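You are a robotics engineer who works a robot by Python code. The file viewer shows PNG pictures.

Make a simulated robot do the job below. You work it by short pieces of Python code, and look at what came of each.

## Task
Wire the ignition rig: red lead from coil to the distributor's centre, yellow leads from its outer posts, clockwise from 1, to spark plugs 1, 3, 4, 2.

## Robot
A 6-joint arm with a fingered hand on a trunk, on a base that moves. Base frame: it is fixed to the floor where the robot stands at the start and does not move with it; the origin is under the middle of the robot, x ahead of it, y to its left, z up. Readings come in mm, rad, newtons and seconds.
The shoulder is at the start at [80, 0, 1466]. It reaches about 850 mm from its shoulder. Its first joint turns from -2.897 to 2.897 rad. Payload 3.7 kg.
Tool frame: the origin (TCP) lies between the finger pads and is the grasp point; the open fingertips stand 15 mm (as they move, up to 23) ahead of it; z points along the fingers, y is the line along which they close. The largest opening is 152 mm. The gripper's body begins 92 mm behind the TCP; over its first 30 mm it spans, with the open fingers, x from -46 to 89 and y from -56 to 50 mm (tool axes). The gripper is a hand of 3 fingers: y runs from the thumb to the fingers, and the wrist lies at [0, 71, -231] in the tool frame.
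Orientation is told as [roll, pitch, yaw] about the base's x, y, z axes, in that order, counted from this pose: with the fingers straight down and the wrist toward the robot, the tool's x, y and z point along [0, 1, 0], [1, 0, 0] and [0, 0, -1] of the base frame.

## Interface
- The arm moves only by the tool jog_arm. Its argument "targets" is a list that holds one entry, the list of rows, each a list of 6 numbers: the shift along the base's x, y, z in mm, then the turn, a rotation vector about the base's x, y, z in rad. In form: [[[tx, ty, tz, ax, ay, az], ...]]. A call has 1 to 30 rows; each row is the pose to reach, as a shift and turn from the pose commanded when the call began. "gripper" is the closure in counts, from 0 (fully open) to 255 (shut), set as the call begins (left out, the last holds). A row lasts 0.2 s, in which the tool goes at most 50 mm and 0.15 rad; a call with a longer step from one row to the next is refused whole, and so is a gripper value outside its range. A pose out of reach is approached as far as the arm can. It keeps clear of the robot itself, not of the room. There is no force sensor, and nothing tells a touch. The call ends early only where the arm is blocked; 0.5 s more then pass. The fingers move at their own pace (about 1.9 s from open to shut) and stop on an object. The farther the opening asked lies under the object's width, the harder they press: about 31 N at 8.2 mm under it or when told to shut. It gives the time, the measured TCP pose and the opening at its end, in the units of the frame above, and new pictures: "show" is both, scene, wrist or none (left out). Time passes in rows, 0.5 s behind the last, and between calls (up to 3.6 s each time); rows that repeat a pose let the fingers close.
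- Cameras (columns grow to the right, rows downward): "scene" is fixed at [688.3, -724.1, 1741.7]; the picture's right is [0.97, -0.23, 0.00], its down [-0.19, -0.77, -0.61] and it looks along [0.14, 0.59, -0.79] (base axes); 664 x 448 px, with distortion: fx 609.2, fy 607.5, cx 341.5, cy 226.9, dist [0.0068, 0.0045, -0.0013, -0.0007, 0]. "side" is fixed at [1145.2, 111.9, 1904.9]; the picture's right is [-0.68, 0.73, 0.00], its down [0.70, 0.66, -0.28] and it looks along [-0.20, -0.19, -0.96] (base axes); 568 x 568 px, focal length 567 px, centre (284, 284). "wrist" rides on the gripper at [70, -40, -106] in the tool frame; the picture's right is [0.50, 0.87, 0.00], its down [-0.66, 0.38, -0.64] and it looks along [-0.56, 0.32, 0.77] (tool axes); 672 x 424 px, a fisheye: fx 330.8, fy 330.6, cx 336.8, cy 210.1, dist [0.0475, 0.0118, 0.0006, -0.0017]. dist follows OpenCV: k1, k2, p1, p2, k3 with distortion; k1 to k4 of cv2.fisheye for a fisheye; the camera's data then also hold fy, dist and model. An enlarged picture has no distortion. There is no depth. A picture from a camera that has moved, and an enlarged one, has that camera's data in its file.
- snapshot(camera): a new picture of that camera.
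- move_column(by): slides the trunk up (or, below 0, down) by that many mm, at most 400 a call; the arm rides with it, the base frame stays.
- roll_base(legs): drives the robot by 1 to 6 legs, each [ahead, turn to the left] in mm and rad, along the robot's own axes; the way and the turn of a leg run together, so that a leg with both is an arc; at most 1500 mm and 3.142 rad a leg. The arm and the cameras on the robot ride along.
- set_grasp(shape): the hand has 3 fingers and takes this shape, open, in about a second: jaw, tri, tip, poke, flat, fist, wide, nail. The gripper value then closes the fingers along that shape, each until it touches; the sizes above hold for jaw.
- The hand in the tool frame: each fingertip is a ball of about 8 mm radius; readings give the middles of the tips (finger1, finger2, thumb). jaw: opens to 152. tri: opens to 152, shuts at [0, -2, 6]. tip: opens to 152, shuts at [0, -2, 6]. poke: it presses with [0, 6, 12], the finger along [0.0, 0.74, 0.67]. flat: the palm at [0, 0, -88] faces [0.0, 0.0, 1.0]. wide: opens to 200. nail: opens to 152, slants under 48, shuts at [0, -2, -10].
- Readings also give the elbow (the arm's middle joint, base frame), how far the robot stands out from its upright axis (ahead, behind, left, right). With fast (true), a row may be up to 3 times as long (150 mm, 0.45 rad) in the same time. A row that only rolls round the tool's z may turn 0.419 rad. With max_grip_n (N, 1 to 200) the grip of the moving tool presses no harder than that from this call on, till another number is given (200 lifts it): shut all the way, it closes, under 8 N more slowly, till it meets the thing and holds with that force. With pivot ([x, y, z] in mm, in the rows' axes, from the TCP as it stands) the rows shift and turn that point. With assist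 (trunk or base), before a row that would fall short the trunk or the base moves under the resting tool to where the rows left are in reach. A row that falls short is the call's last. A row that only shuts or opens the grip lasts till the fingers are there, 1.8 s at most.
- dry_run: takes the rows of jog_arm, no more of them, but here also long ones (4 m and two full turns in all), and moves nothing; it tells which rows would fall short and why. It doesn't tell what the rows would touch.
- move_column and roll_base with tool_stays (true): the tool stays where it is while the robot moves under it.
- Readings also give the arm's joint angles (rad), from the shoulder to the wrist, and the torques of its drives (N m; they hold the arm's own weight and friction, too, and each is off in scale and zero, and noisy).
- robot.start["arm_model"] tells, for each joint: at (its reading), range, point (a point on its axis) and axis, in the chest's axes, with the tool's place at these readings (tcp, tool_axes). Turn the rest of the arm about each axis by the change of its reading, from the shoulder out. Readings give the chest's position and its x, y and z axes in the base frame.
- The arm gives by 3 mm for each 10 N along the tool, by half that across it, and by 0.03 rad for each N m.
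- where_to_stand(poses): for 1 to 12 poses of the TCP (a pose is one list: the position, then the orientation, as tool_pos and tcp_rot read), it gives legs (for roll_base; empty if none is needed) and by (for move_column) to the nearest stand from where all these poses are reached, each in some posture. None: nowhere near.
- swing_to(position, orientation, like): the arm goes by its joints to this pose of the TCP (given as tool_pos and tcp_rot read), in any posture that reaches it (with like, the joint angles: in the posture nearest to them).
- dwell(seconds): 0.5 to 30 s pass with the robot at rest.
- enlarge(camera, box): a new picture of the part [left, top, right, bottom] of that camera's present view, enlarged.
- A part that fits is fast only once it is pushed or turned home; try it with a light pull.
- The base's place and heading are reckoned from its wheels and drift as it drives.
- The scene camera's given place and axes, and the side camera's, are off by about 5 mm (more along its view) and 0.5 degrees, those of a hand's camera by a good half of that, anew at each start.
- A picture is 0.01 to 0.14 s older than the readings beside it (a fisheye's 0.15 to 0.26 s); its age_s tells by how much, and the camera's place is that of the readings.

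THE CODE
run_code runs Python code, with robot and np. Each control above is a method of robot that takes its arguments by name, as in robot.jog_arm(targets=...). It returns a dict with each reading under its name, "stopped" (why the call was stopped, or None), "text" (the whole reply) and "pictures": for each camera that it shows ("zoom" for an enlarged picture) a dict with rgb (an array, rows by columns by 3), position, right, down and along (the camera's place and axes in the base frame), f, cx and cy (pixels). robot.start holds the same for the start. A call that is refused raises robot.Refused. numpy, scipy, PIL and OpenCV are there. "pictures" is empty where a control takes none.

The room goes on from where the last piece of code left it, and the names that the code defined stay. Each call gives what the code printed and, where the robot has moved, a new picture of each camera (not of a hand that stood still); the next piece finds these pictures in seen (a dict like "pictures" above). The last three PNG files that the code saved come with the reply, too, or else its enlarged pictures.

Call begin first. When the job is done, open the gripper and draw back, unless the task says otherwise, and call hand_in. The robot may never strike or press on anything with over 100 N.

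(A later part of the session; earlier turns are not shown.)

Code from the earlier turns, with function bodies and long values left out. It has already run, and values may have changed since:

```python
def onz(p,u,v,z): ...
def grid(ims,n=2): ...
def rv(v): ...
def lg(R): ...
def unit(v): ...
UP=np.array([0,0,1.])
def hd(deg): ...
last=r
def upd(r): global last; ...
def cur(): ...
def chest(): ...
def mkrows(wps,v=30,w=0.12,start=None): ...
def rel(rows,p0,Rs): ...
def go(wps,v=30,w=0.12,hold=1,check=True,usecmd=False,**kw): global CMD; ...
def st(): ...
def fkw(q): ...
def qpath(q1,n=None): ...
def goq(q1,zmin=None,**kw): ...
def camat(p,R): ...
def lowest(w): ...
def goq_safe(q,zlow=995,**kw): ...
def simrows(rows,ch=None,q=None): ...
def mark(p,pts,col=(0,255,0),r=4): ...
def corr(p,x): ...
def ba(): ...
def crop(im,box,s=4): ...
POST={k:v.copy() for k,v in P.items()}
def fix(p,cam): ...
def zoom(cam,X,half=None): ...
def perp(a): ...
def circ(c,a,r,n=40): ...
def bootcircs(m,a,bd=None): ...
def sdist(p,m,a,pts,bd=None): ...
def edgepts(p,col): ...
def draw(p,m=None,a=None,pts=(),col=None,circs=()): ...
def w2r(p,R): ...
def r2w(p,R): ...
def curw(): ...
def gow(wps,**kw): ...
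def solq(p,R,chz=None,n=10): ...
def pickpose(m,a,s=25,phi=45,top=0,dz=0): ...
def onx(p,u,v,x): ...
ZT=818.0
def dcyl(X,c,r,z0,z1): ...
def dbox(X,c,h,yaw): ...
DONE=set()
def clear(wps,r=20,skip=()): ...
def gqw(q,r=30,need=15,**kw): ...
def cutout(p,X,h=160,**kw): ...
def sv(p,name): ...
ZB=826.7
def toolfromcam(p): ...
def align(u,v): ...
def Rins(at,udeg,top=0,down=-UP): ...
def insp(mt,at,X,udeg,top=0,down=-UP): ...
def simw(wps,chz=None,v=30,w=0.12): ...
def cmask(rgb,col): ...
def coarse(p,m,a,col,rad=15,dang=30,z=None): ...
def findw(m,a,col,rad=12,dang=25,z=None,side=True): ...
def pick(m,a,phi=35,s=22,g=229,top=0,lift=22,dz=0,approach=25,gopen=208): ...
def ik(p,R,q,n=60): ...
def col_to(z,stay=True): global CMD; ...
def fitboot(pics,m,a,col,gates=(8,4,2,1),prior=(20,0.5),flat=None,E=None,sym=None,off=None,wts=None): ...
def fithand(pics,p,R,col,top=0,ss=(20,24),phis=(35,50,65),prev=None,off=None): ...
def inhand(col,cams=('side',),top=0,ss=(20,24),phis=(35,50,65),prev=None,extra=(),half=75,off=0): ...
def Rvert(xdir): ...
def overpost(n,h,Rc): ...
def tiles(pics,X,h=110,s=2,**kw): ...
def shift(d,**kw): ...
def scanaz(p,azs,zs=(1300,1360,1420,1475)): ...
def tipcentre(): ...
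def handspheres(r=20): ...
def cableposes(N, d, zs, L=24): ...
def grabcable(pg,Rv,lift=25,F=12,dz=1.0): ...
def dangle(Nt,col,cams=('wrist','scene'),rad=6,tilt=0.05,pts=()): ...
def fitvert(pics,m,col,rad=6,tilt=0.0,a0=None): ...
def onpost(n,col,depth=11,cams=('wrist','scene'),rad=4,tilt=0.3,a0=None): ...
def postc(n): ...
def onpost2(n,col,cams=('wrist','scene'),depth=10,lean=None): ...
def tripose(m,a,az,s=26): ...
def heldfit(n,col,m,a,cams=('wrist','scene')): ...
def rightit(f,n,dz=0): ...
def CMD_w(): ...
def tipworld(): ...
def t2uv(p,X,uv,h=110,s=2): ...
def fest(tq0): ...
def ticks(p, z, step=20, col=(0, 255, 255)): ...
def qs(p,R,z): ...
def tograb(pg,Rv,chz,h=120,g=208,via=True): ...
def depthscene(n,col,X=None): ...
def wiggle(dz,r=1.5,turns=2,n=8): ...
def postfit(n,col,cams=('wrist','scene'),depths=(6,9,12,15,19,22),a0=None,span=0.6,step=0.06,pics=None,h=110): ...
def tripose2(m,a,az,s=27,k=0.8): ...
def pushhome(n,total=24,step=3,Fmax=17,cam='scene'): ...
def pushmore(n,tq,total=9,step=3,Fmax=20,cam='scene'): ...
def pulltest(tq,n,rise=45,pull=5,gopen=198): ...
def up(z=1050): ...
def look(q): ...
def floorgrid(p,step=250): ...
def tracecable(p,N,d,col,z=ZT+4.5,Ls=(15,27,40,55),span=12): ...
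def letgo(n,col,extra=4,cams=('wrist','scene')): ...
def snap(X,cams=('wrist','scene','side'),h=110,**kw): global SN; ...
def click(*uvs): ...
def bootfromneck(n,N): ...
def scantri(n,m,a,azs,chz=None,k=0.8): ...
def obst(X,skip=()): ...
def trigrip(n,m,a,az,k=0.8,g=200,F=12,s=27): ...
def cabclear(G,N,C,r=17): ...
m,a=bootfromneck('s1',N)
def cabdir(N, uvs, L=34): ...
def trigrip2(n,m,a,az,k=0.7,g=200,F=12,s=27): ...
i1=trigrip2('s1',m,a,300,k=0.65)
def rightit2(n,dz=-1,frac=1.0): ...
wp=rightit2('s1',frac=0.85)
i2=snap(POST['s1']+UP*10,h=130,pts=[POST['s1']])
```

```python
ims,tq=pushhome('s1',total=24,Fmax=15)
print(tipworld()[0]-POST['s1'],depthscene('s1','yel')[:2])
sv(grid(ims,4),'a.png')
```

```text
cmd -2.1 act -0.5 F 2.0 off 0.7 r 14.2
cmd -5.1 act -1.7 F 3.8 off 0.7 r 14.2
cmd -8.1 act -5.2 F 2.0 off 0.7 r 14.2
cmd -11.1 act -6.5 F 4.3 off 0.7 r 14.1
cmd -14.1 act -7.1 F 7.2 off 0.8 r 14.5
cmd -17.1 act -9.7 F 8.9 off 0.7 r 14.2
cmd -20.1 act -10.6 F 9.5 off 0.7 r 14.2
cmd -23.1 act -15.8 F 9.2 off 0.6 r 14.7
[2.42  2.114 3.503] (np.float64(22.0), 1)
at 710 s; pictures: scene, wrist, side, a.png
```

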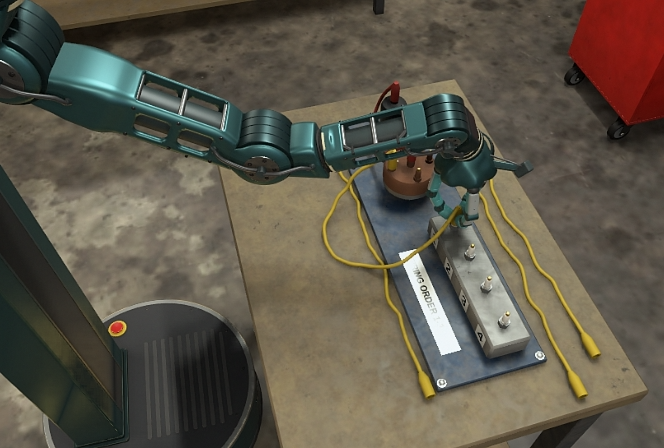

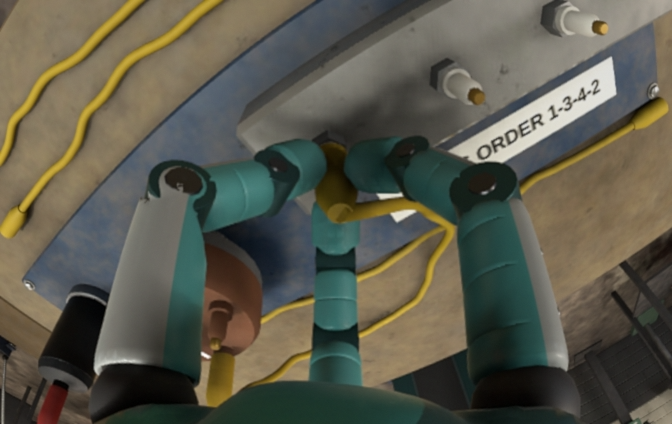

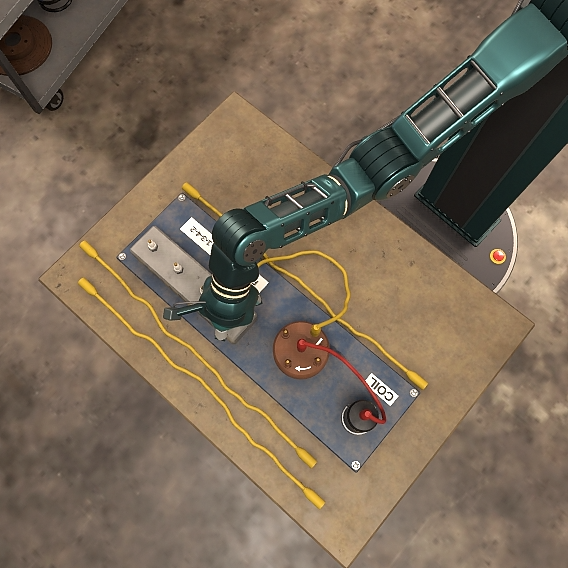

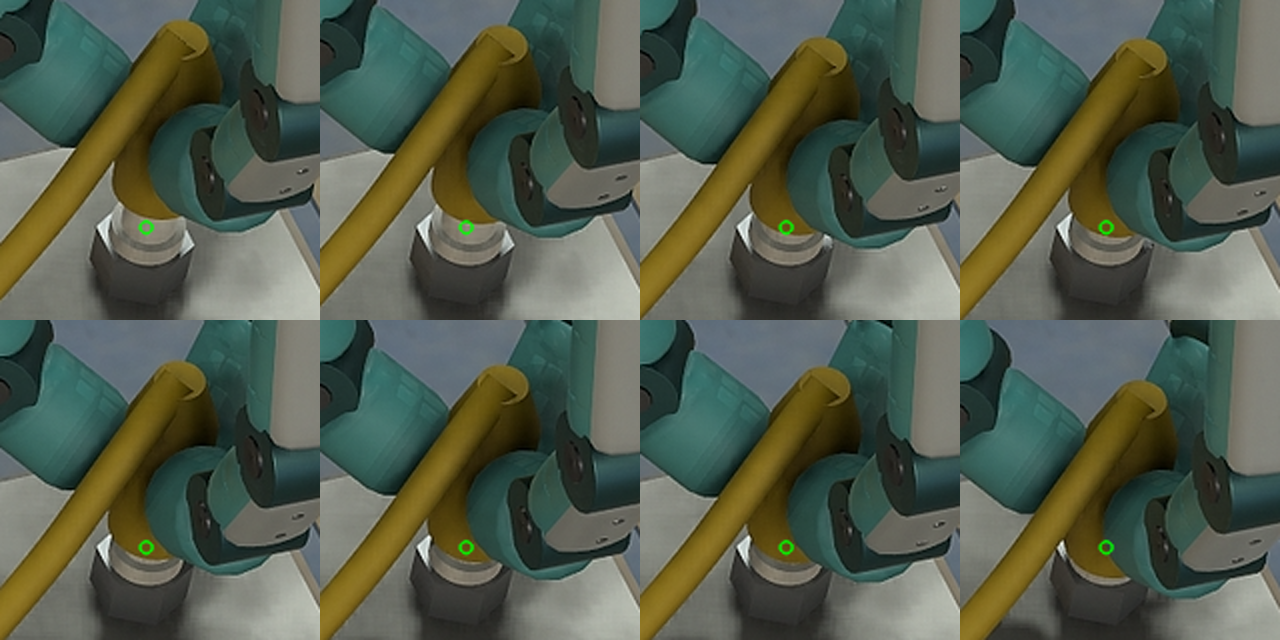

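```python
ims=pushmore('s1',tq,total=3,Fmax=16)
pulltest(tq,'s1',gopen=200,rise=55)
st()
d,dx,im=depthscene('s1','yel');print(d,dx)
if d>=21: DONE.add('s1')
i2=snap(POST['s1'],h=110)
sv(grid([im]+i2,2),'a.png')
```

```text
cmd -10.3 act -0.5 F 11.2 off 1.0 r 15.0
neutral F 1.7 pull F -2.4 rose 0.7
pos [1046.3, -125.4, 969.4] rot [0.097, -0.062, -2.626] gap 32.6 tips [[21.3, 12.4, 6.4], [-20.5, 11.3, 6.6], [-0.3, -25.0, 6.0]]
  q [0.229, 1.007, 0.0, 1.04, 0.361, -1.508, 2.426] tq [0.04, 14.51, -0.67, 4.46, 0.02, 0.85, 0.01] chest [366.3, 0.0, 1266.1] base [365.9, -0.3, -0.01] elbow [744.9, -71.6, 1112.8]
21.5 0
at 720 s; pictures: scene, wrist, side, a.png
```

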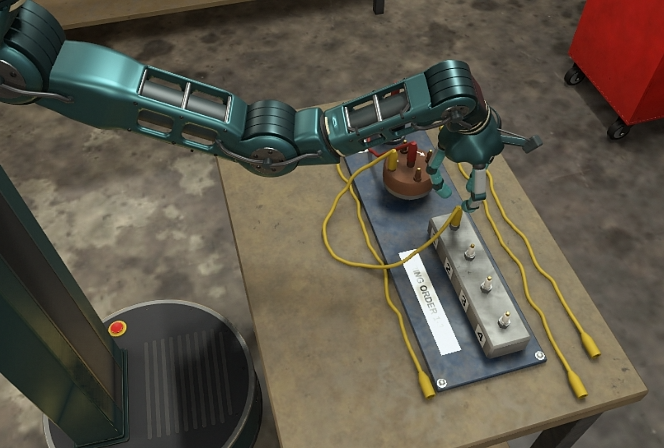

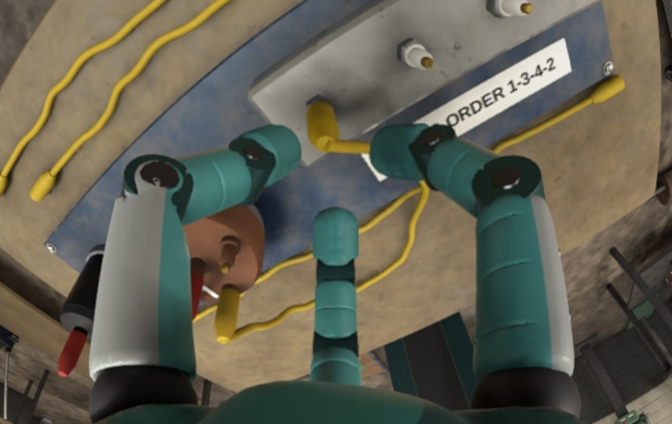

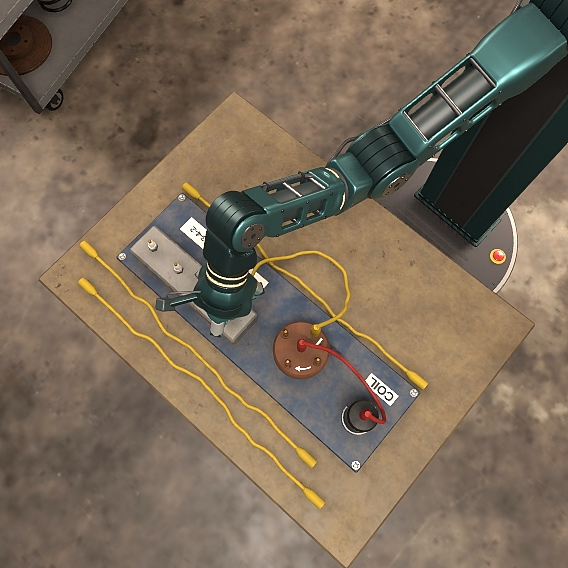

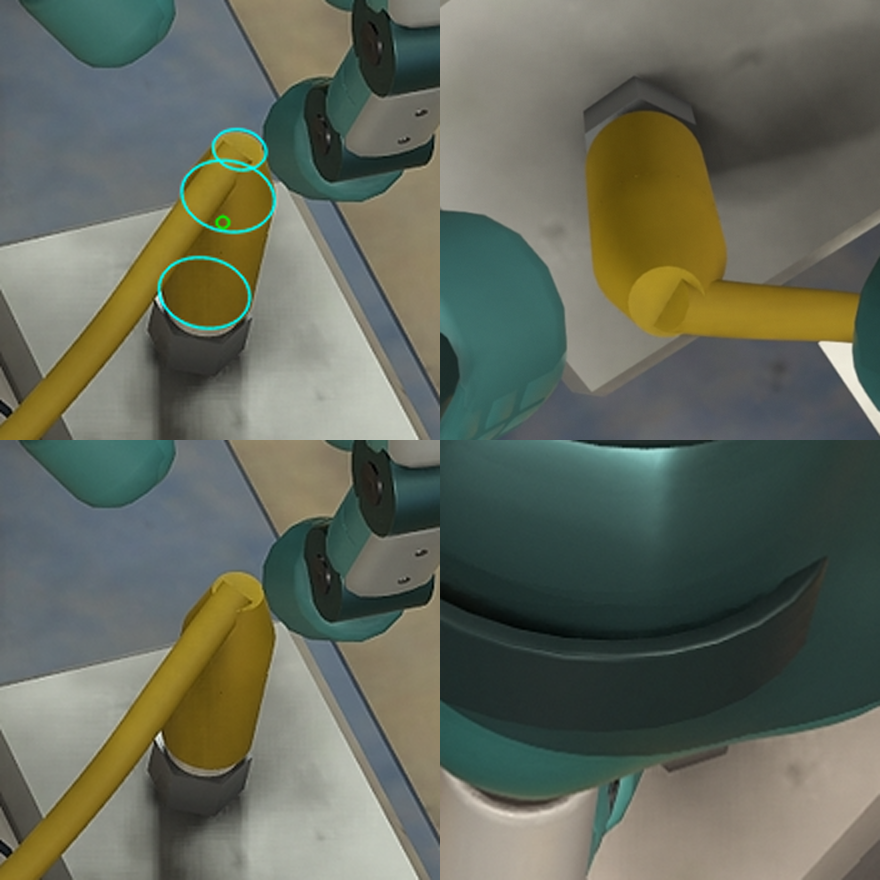

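```python
shift([-10,0,45],v=10,hold=0);col_to(1360,stay=False);st()
for az in (0,15,30):
    print(az,[(z,qs(np.array([875,200,845.]),Rvert(hd(az)),z),qs(np.array([830,150,833.]),Rvert(hd(az)),z)) for z in (1280,1320,1360)])
X=np.array([888,190,ZB]);ims=snap(X,('scene','side'),h=150)
sv(np.hstack(ims),'a.png')
```

```text
pos [1037.5, -124.1, 1107.0] rot [0.097, -0.062, -2.625] gap 32.6 tips [[21.3, 12.4, 6.4], [-20.5, 11.3, 6.6], [-0.3, -25.0, 6.0]]
  q [0.23, 1.047, 0.0, 1.14, 0.363, -1.641, 2.473] tq [-0.05, 14.35, -0.5, 5.04, 0.02, 0.7, 0.1] chest [365.6, -0.6, 1358.4] base [365.9, -0.3, -0.01] elbow [750.8, -76.0, 1219.0]
0 [(1280, [(0.29, 2.07)], [(0.18, 2.05)]), (1320, [(0.39, 1.98)], [(0.29, 1.96)]), (1360, [(0.51, 1.89)], [(0.4, 1.87)])]
15 [(1280, [(0.16, 1.85)], [(0.05, 1.84)]), (1320, [(0.26, 1.75)], [(0.15, 1.74)]), (1360, [(0.38, 1.66)], [(0.26, 1.65)])]
30 [(1280, [(0.04, 1.62)], []), (1320, [(0.14, 1.52)], [(0.01, 1.53)]), (1360, [(0.25, 1.42)], [(0.12, 1.43)])]
at 723 s; pictures: scene, wrist, side, a.png
```

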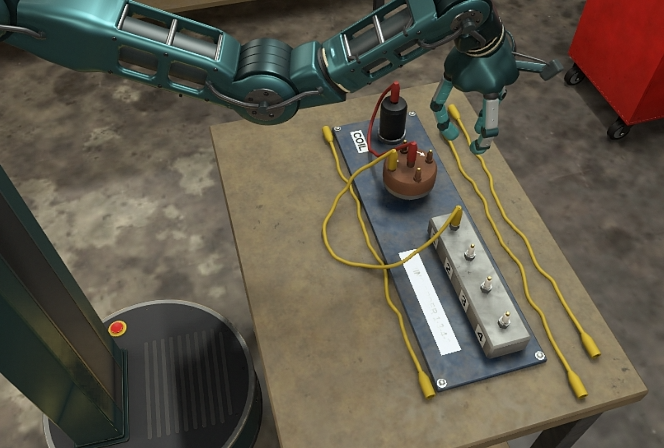

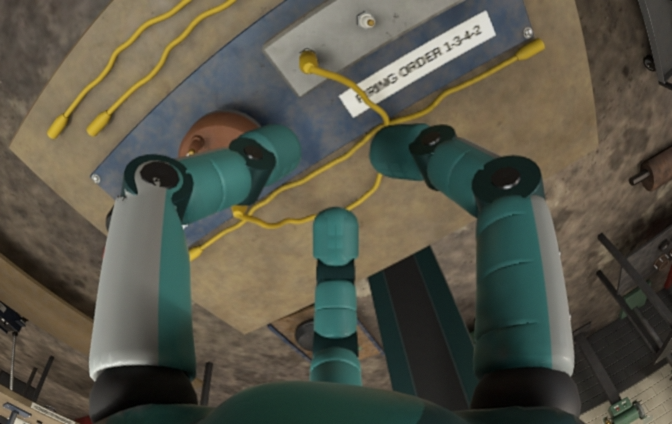

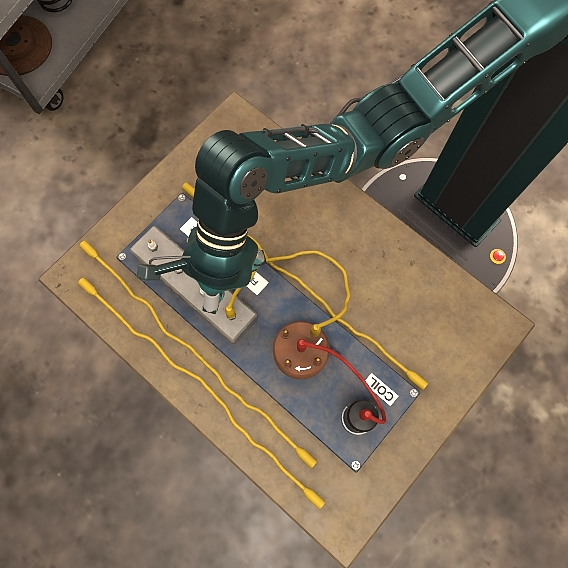

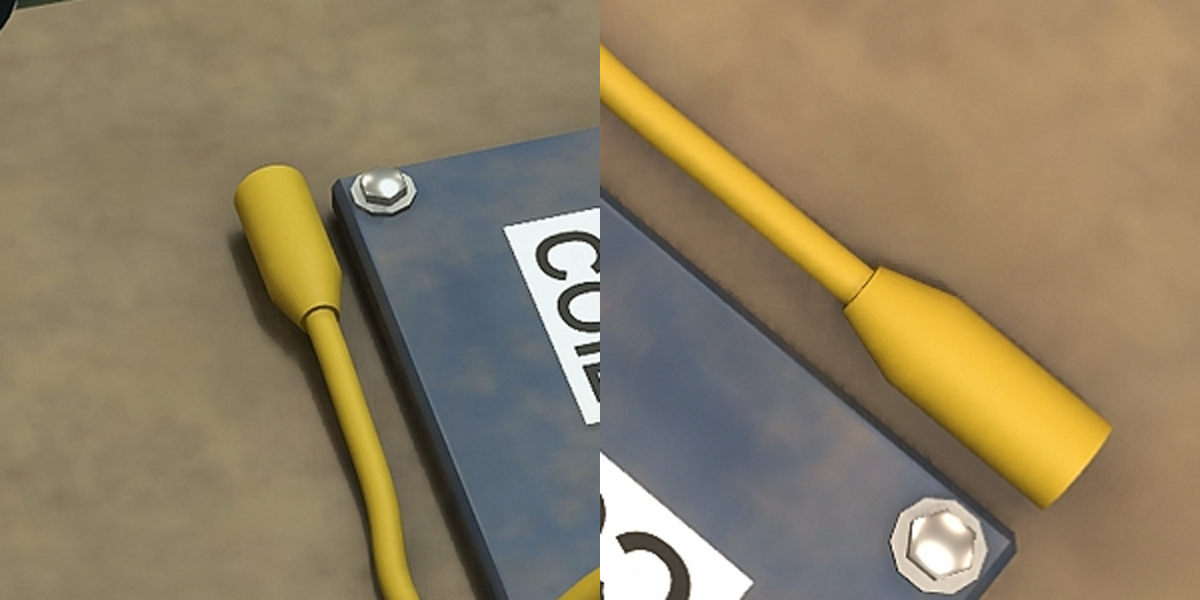

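```python
print('bolt',click((383,186),(940,543)),'neck',click((320,315),(860,286)),'corner',click((338,180),(1014,541)))
pics=SN[0]
print('edge',[onz(pics[1],*t2uv(pics[1],SN[1],uv,150),828) for uv in ((2,196),(200,358),(330,470))])
s_,m1,a1=coarse(pics[1],np.array([888,226,ZB]),hd(90),'yel',6,10);f=fitboot(pics,m1,a1,'yel',prior=(20,.5),flat=ZB,gates=(4,2,1,.6));print(f)
Rv=Rvert(hd(22))
wp=[(np.array([900,100,1060.]),Rvert(hd(345))),(np.array([875,185,960.]),Rv),(np.array([875,195,880.]),Rv)]
print(simw(wp,1400))
col_to(1400,stay=True)
gow(wp,v=25,gripper=175,hold=3);st()
sv(np.hstack(snap(X,h=130)),'a.png')
```

```text
bolt (array([913.584, 217.97 , 830.044]), [0.1, 0.1]) neck (array([890.859, 183.718, 827.28 ]), [0.1, 0.1]) corner (array([904.835, 226.413, 826.226]), [0.4, 0.4])
edge [array([907.95 , 145.114, 828.   ]), array([906.025, 184.077, 828.   ]), array([905.443, 209.936, 828.   ])]
(array([888.898, 226.099, 825.527]), array([-0.037,  0.999,  0.   ]), ([81, 139], 313, array([], dtype=float64)))
((True, 0.06269805894289426, array([-0.292,  0.56 ,  0.   ,  1.072,  0.699, -1.685,  1.53 ])), [(38.4, 'plate'), (47.0, 'table'), (53.2, 'coilbody')])
pos [872.1, 194.7, 882.8] rot [0.003, -0.003, -1.185] gap 46.1 tips [[28.3, 15.7, 5.7], [-28.1, 16.4, 6.9], [0.0, -32.2, 5.8]]
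  q [-0.291, 0.548, 0.0, 1.119, 0.698, -1.71, 1.55] tq [0.08, 10.33, -0.46, 4.69, 0.34, 0.19, 0.1] chest [365.6, 0.0, 1395.1] base [365.9, -0.3, -0.01] elbow [646.3, 55.4, 1124.9]
at 729 s; pictures: scene, wrist, side, a.png
```

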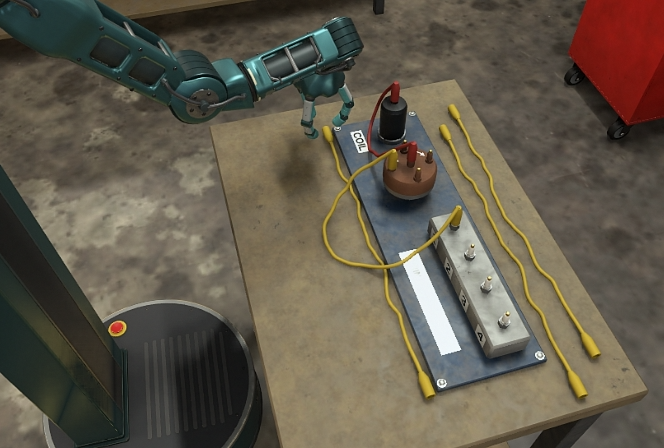

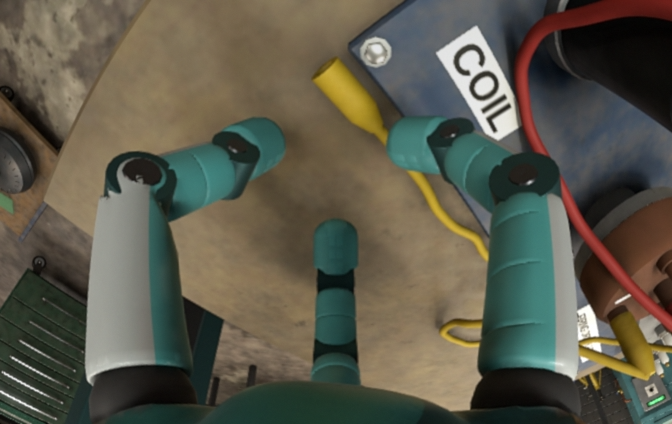

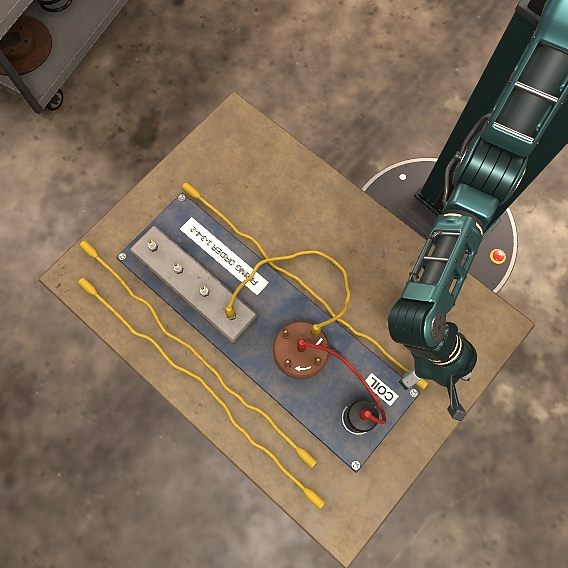

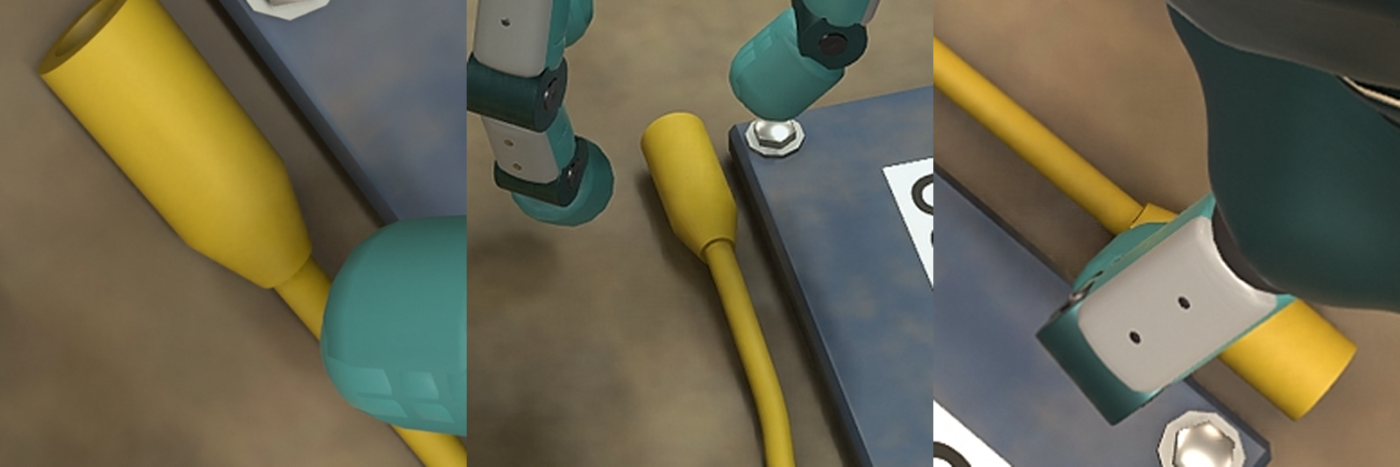

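```python
def f1pose(F,R):
    return np.array(F,float)-R@np.array(last['fingertips'][0]),R
wp=[f1pose([910,193,850],Rv),f1pose([909,193,839.5],Rv)]
gow(wp,v=6,hold=2,usecmd=True);st()
wp=[f1pose([903,193,838.5],Rv),f1pose([896,193,834],Rv),f1pose([888,193,830.5],Rv),f1pose([868,193,829.5],Rv)]
gow(wp,v=2.5,hold=2,usecmd=True);st()
shift([6,0,35],v=6)
sv(np.hstack(snap(np.array([865,180,ZB]),h=150)),'a.png')
```

```text
pos [875.1, 196.7, 846.2] rot [0.001, -0.003, -1.185] gap 46.1 tips [[28.3, 15.7, 5.7], [-28.1, 16.4, 6.9], [0.0, -32.2, 5.8]]
  q [-0.295, 0.583, 0.0, 0.915, 0.689, -1.58, 1.445] tq [0.18, 10.65, -0.83, 4.75, 0.33, 0.14, 0.08] chest [365.7, 0.1, 1395.2] base [365.9, -0.3, -0.01] elbow [655.6, 60.0, 1132.3]
pos [835.5, 196.4, 835.9] rot [-0.001, 0.0, -1.186] gap 46.1 tips [[28.3, 15.7, 5.7], [-27.2, 15.0, 5.8], [0.0, -32.2, 5.8]]
  q [-0.319, 0.435, 0.0, 1.134, 0.696, -1.621, 1.511] tq [0.06, 9.72, -0.67, 4.32, 0.34, 0.23, 0.07] chest [365.6, 0.1, 1395.1] base [365.9, -0.3, -0.01] elbow [613.1, 52.4, 1103.3]
at 737 s; pictures: scene, wrist, side, a.png
```

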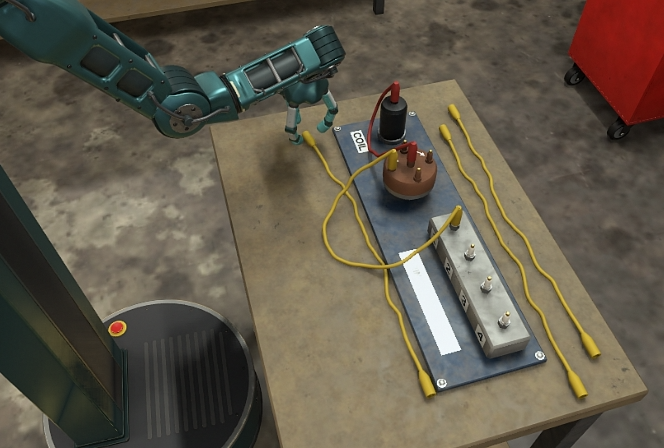

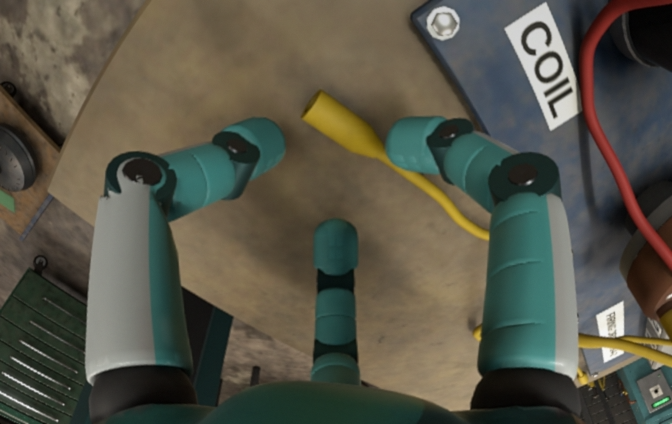

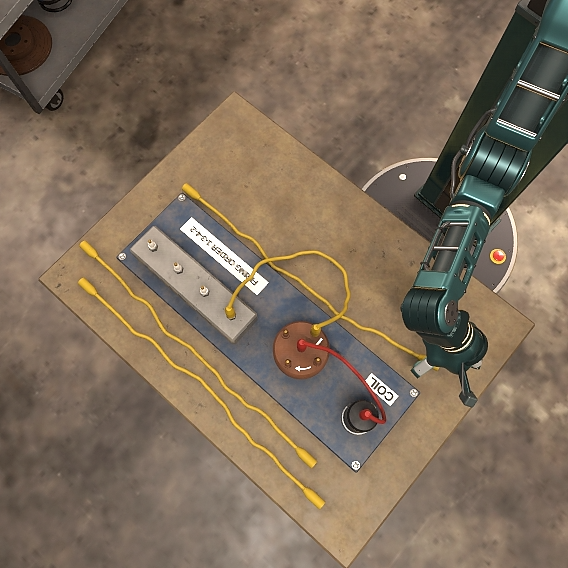

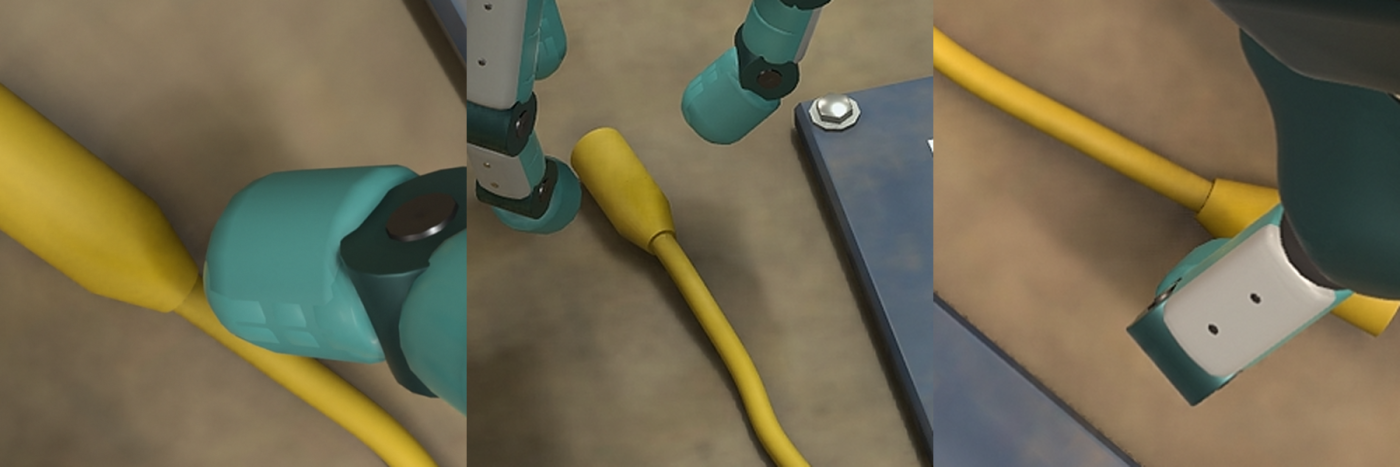

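```python
k=1800/1400
N,res=click((188*k,290*k),(661*k,240*k),(1208*k,198*k));print(N,res)
tr=tracecable(SN[0][2],N,hd(282),'yel',z=824,Ls=(12,24,36,50));print(tr)
tr_=tracecable(SN[0][1],N,hd(282),'yel',z=824,Ls=(12,24,36,50));print(tr_)
tr=(tr+tr_)/2
d=unit(tr[4]-tr[2]);pt=tr[2]+(tr[3]-tr[2])*10/12;print(np.degrees(np.arctan2(d[1],d[0]))%360,pt)
pg,Rv=cableposes(pt,d,ZT,L=0)[-60];print(pg,np.degrees(np.arctan2(Rv[1,0],Rv[0,0])))
for az in (42,36,30):
    print(az,[(z,qs(pg,Rvert(hd(az)),z),qs(pg+UP*70,Rvert(hd(az)),z)) for z in (1370,1400,1430)])
```

```text
[853.989 179.122 829.26 ] [1.7, 1.2, 2.1]
[[853.989 179.122 824.   ]
 [856.851 167.463 824.   ]
 [859.832 155.838 824.   ]
 [862.693 144.184 824.   ]
 [866.03  130.587 824.   ]]
[[853.989 179.122 824.   ]
 [857.462 167.593 824.   ]
 [859.846 155.778 824.   ]
 [861.729 143.916 824.   ]
 [864.665 130.207 824.   ]]
282.23109708513095 [861.816 146.01  824.   ]
[859.861 145.586 833.   ] 42.231097085131
42 [(1370, [(0.1, 1.15)], []), (1400, [(0.22, 1.07)], []), (1430, [(0.37, 0.96)], [(0.07, 1.17)])]
36 [(1370, [(0.14, 1.24)], []), (1400, [(0.25, 1.16)], [(0.02, 1.35)]), (1430, [(0.38, 1.06)], [(0.11, 1.27)])]
30 [(1370, [(0.19, 1.34)], []), (1400, [(0.29, 1.25)], [(0.07, 1.44)]), (1430, [(0.41, 1.16)], [(0.16, 1.36)])]
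at 737 s; pictures: none, as the robot has not moved
```

```python
col_to(1440,stay=True)
Rv=Rvert(hd(40))
gow([(pg+UP*40,Rv)],v=10,hold=3,gripper=208);st()
pw=zoom('wrist',pt)
tr2=tracecable(pw,N,hd(282),'yel',z=824,Ls=(12,24,36));print(tr2)
sv(draw(pw,pts=list(tr2)),'a.png')
```

```text
pos [859.6, 142.5, 871.5] rot [0.004, 0.0, -0.87] gap 28.9 tips [[18.8, 11.0, 6.2], [-18.9, 11.5, 5.2], [-0.1, -22.1, 6.5]]
  q [-0.204, 0.567, 0.0, 0.869, 0.613, -1.778, 1.084] tq [0.06, 10.52, -0.47, 4.39, 0.25, -0.02, 0.16] chest [364.8, -0.3, 1440.8] base [365.9, -0.3, -0.01] elbow [653.9, 40.9, 1171.6]
[[853.989 179.122 824.   ]
 [857.34  167.567 824.   ]
 [860.322 155.937 824.   ]
 [863.423 144.344 824.   ]]
at 741 s; pictures: scene, wrist, side, a.png
```

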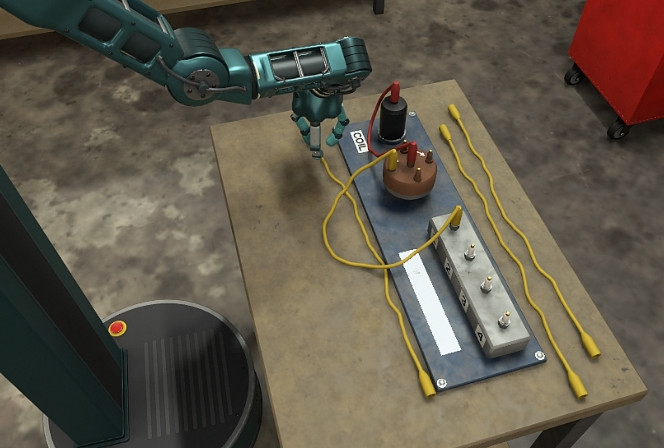

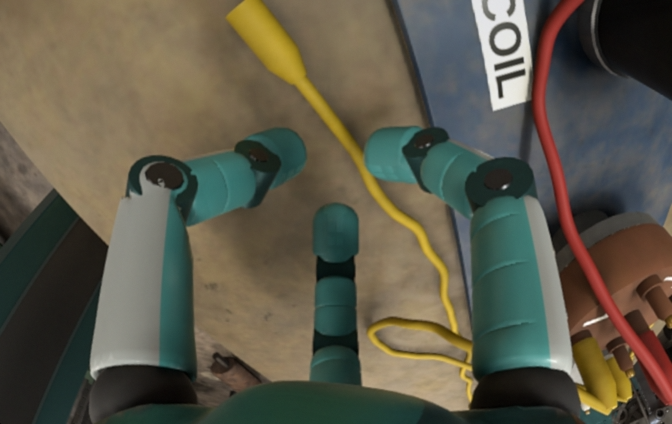

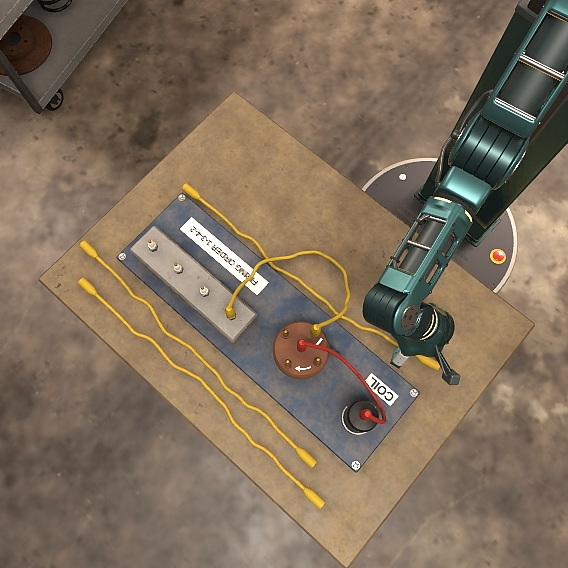

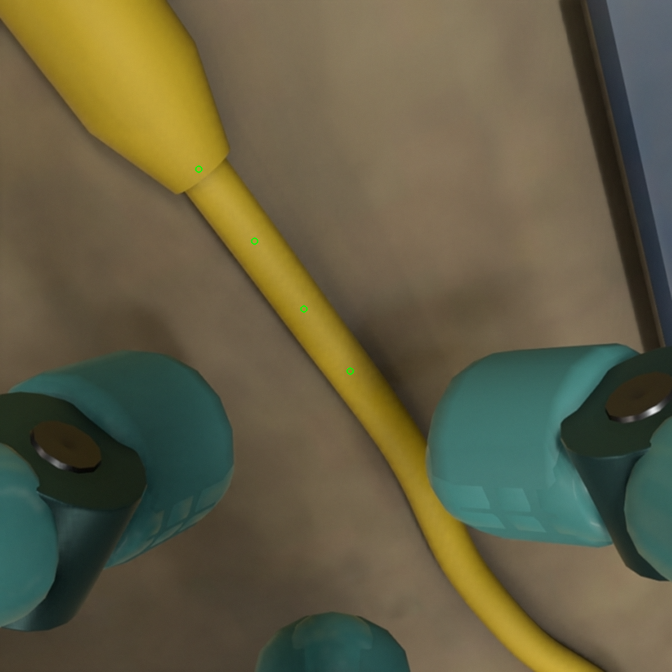

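```python
pg=pg+np.array([0.8,1.0,0])
grabcable(pg,Rv,lift=14,dz=1.5)
wp=[(np.array([845,235,852.]),Rvert(hd(32))),(np.array([845,235,895.]),Rvert(hd(20)))]
print(simw(wp))
gow(wp,v=10,hold=3,usecmd=True);st()
p,R=curw()
ims=snap(p+R@np.array([21,-24,25]),h=150)
sv(grid(ims,3),'a.png')
```

```text
pos [860.6, 146.6, 834.5] rot [0.002, 0.002, -0.871] gap 28.8 tips [[18.8, 11.0, 6.2], [-18.9, 11.5, 5.2], [-0.1, -22.1, 6.5]]
  q [-0.211, 0.702, 0.0, 0.443, 0.6, -1.534, 0.925] tq [0.14, 10.92, -0.53, 3.42, 0.18, 0.27, -0.08] chest [365.5, -0.5, 1445.2] base [365.9, -0.3, -0.01] elbow [688.1, 46.8, 1206.6]
pos [861.3, 145.3, 838.2] rot [0.004, 0.001, -0.868] gap 0.4 tips [[11.8, 6.8, 8.0], [-9.9, 6.5, 8.4], [0.5, -12.2, 7.8]]
  q [-0.211, 0.702, 0.0, 0.45, 0.6, -1.541, 0.929] tq [-0.27, 9.18, -0.37, 3.4, 0.17, 0.67, -0.23] chest [365.5, -0.4, 1443.9] base [365.9, -0.3, -0.01] elbow [688.1, 46.8, 1206.6]
pos [861.1, 144.7, 845.9] rot [0.002, 0.001, -0.868] gap 0.1 tips [[10.9, 6.9, 8.4], [-5.6, 3.0, 5.3], [0.4, -6.1, 5.4]]
  q [-0.209, 0.639, 0.0, 0.62, 0.6, -1.628, 0.986] tq [-0.1, 11.41, -0.45, 3.74, 0.28, -0.08, 0.02] chest [366.7, 0.1, 1444.3] base [365.9, -0.3, -0.01] elbow [674.9, 43.5, 1194.5]
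((True, 0.4061000356387139, array([-0.393,  0.497,  0.   ,  1.072,  0.698, -1.549,  1.594])), [(14.4, 'table'), (18.9, 'plate'), (69.6, 'coilbody')])
pos [844.9, 236.3, 894.1] rot [-0.003, -0.003, -1.219] gap 0.1 tips [[10.9, 6.9, 8.4], [-5.3, 2.8, 5.2], [0.4, -6.1, 5.4]]
  q [-0.394, 0.499, 0.0, 1.066, 0.696, -1.548, 1.592] tq [-0.06, 10.84, -0.53, 4.38, 0.35, 0.32, 0.05] chest [366.9, 0.2, 1444.3] base [365.9, -0.3, -0.01] elbow [625.7, 72.1, 1161.1]
at 750 s; pictures: scene, wrist, side, a.png
```

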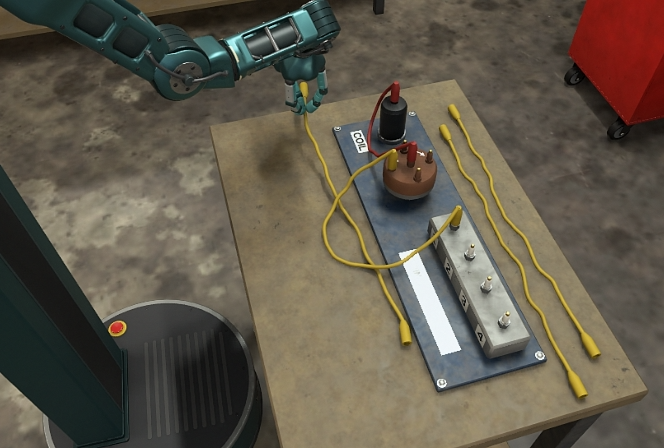

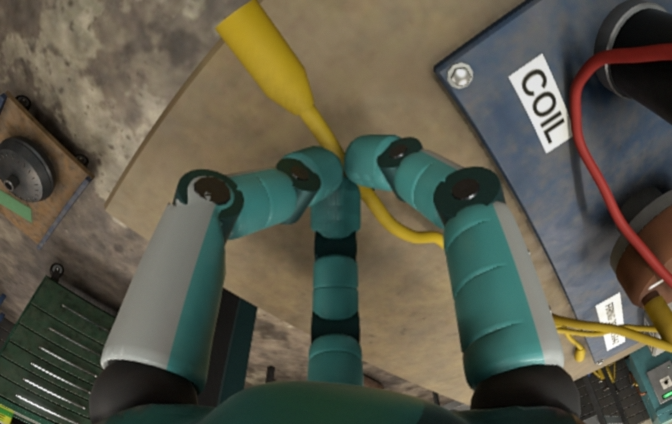

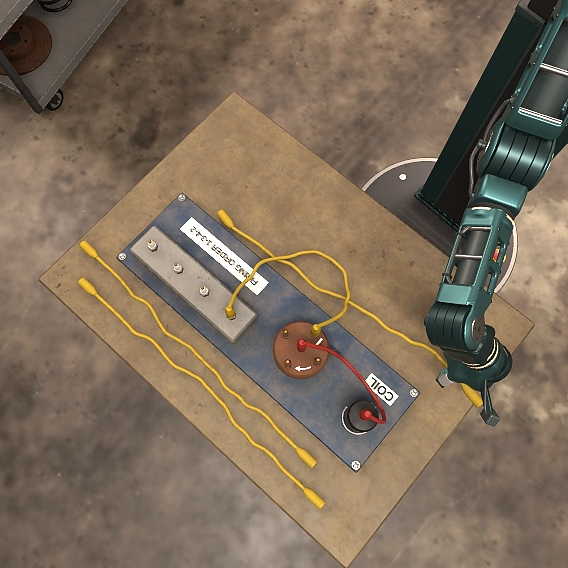

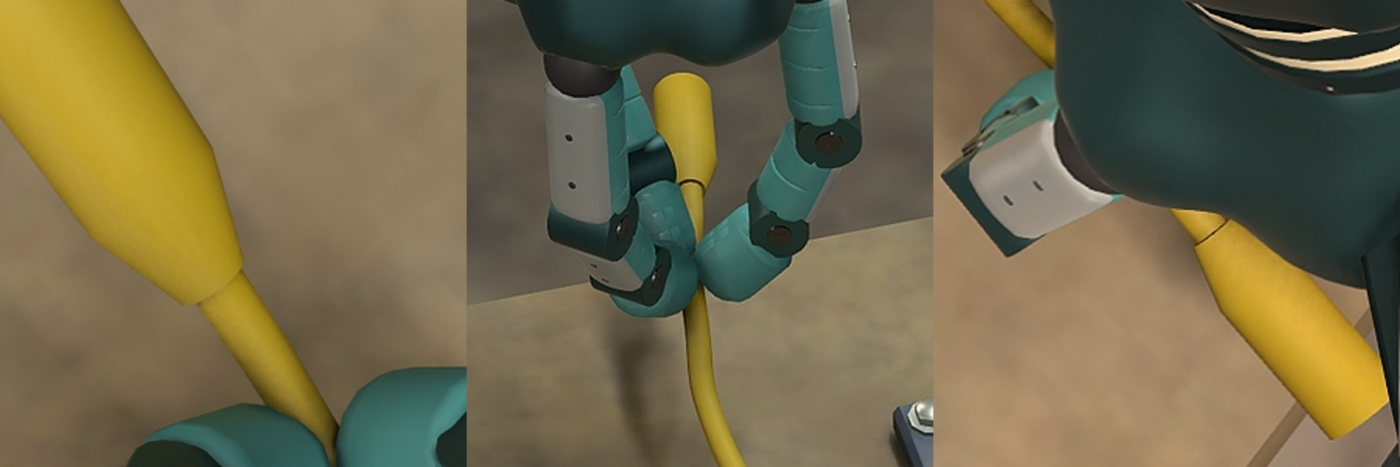

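```python
Rv=Rvert(hd(32))
gow([(np.array([845,222,860.]),Rv),(np.array([845,222,837.]),Rv)],v=8,hold=2,usecmd=True)
shift([0,0,0],gripper=208,hold=4);shift([0,-5,32],v=6,hold=3);st()
ims=snap(np.array([845,250,ZB]),h=150)
sv(grid(ims,3),'a.png')
```

```text
pos [845.7, 215.1, 869.0] rot [-0.002, 0.001, -1.017] gap 28.0 tips [[18.5, 10.9, 5.6], [-18.7, 11.2, 6.2], [-0.3, -22.3, 5.9]]
  q [-0.356, 0.559, 0.0, 0.864, 0.679, -1.592, 1.314] tq [0.03, 10.73, -0.43, 4.27, 0.31, 0.01, 0.05] chest [366.5, -0.6, 1444.5] base [365.9, -0.3, -0.01] elbow [643.8, 68.3, 1171.6]
at 756 s; pictures: scene, wrist, side, a.png
```

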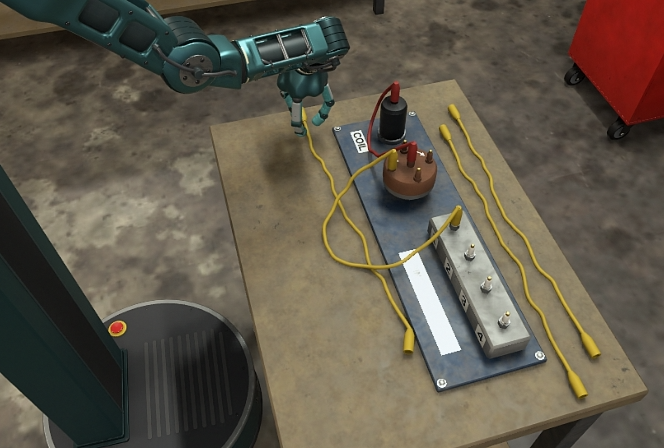

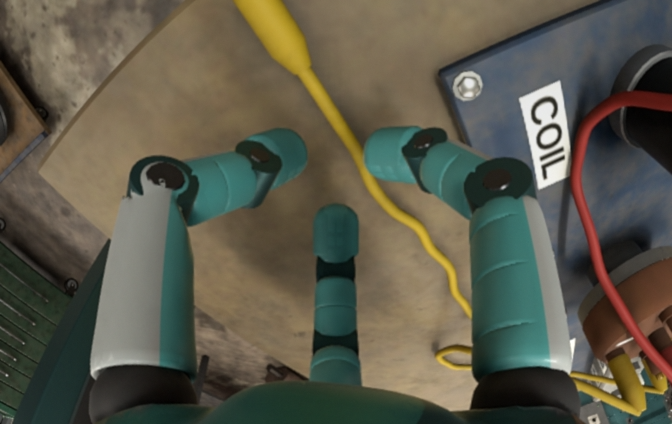

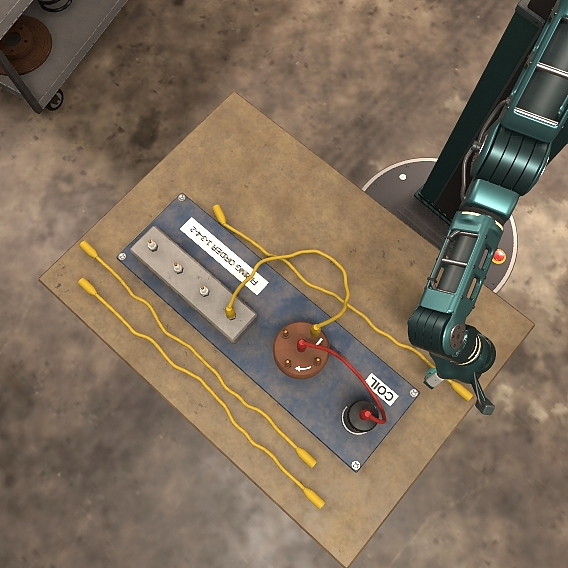

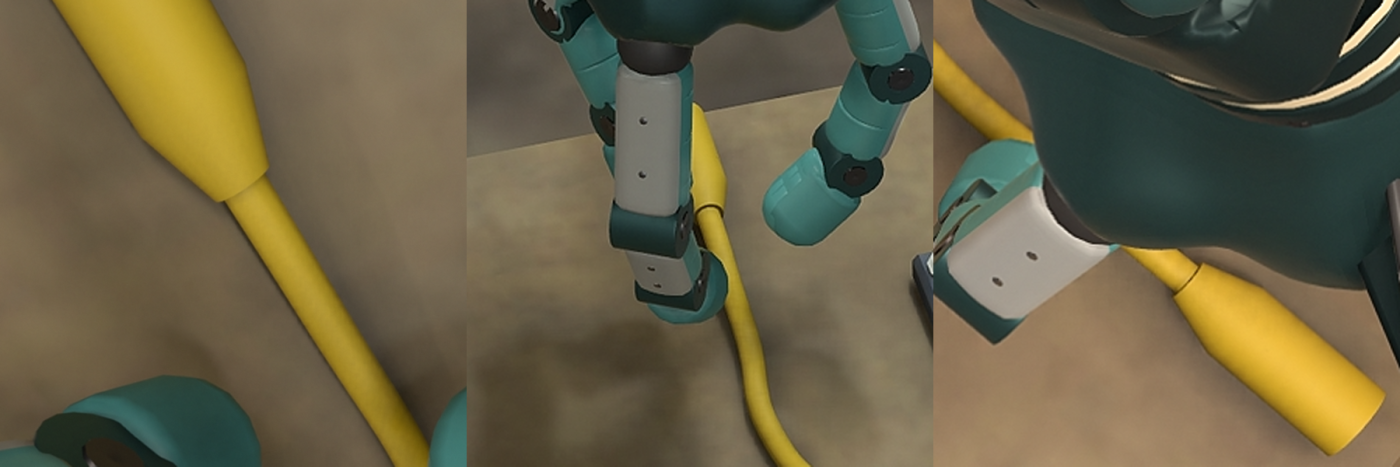

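```python
N,res=click((246*k,186*k),(709*k,213*k),(1189*k,278*k));print(N,res)
tr=tracecable(SN[0][0],N,hd(272),'yel',z=824,Ls=(12,24,36));print(tr)
d=unit(tr[3]-tr[0]);pt=tr[0]+d*38.5
pg,Rv=cableposes(pt,d,ZT,L=0)[-60];print(pg,np.degrees(np.arctan2(Rv[1,0],Rv[0,0])))
gow([(pg+UP*20,Rv)],v=6,hold=3,gripper=213);st()
grabcable(pg,Rv,lift=14,dz=1.5)
wp=[(pg+UP*70,Rvert(hd(20)))]
gow(wp,v=8,hold=3,usecmd=True);st()
p,R=curw()
ims=snap(p+R@np.array([21,-24,25]),h=150)
sv(grid(ims,3),'a.png')
```

```text
[849.671 256.66  828.541] [1.7, 0.8, 1.8]
[[849.671 256.66  824.   ]
 [849.59  244.65  824.   ]
 [850.009 232.647 824.   ]
 [850.553 220.659 824.   ]]
[848.614 218.123 833.   ] 31.40336309941803
pos [847.0, 219.5, 853.4] rot [-0.002, 0.001, -1.017] gap 25.0 tips [[17.4, 9.9, 5.8], [-17.7, 10.3, 6.4], [0.0, -21.0, 6.5]]
  q [-0.361, 0.609, 0.0, 0.702, 0.682, -1.503, 1.25] tq [-0.06, 10.67, -0.65, 4.57, 0.3, -0.05, 0.12] chest [366.5, -0.5, 1444.5] base [365.9, -0.3, -0.01] elbow [658.1, 77.0, 1187.7]
pos [848.9, 220.3, 834.7] rot [-0.004, -0.001, -1.017] gap 25.0 tips [[17.4, 9.9, 5.8], [-17.8, 10.9, 5.9], [0.0, -21.0, 6.5]]
  q [-0.363, 0.686, 0.0, 0.475, 0.693, -1.386, 1.155] tq [-0.39, 11.02, -0.8, 3.4, 0.36, 0.25, -0.07] chest [365.2, 0.5, 1444.5] base [365.9, -0.3, -0.01] elbow [676.1, 81.9, 1202.6]
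pos [850.5, 220.1, 837.2] rot [0.006, -0.003, -1.016] gap 1.8 tips [[11.1, 6.8, 7.7], [-5.2, 2.4, 5.1], [-0.2, -7.0, 5.1]]
  q [-0.361, 0.672, 0.0, 0.51, 0.693, -1.395, 1.162] tq [-0.06, 9.07, -0.62, 3.03, 0.21, 0.0, 0.06] chest [365.0, 0.4, 1444.4] base [365.9, -0.3, -0.01] elbow [672.8, 82.3, 1200.4]
pos [847.9, 219.7, 847.8] rot [0.002, -0.001, -1.018] gap 0.4 tips [[11.9, 6.6, 8.2], [-5.4, 2.7, 4.5], [0.1, -5.4, 5.0]]
  q [-0.361, 0.62, 0.0, 0.656, 0.684, -1.473, 1.225] tq [0.06, 10.9, -0.64, 4.16, 0.25, 0.08, 0.05] chest [365.7, 0.9, 1444.2] base [365.9, -0.3, -0.01] elbow [659.3, 75.5, 1187.5]
pos [848.6, 219.2, 902.5] rot [0.005, -0.001, -1.217] gap 0.4 tips [[11.8, 7.3, 7.0], [-5.4, 2.7, 4.5], [0.1, -5.4, 5.0]]
  q [-0.358, 0.485, 0.0, 1.119, 0.698, -1.599, 1.583] tq [0.07, 10.74, -0.47, 4.42, 0.34, 0.31, 0.06] chest [365.8, 0.9, 1444.2] base [365.9, -0.3, -0.01] elbow [622.5, 63.0, 1162.1]
at 766 s; pictures: scene, wrist, side, a.png
```

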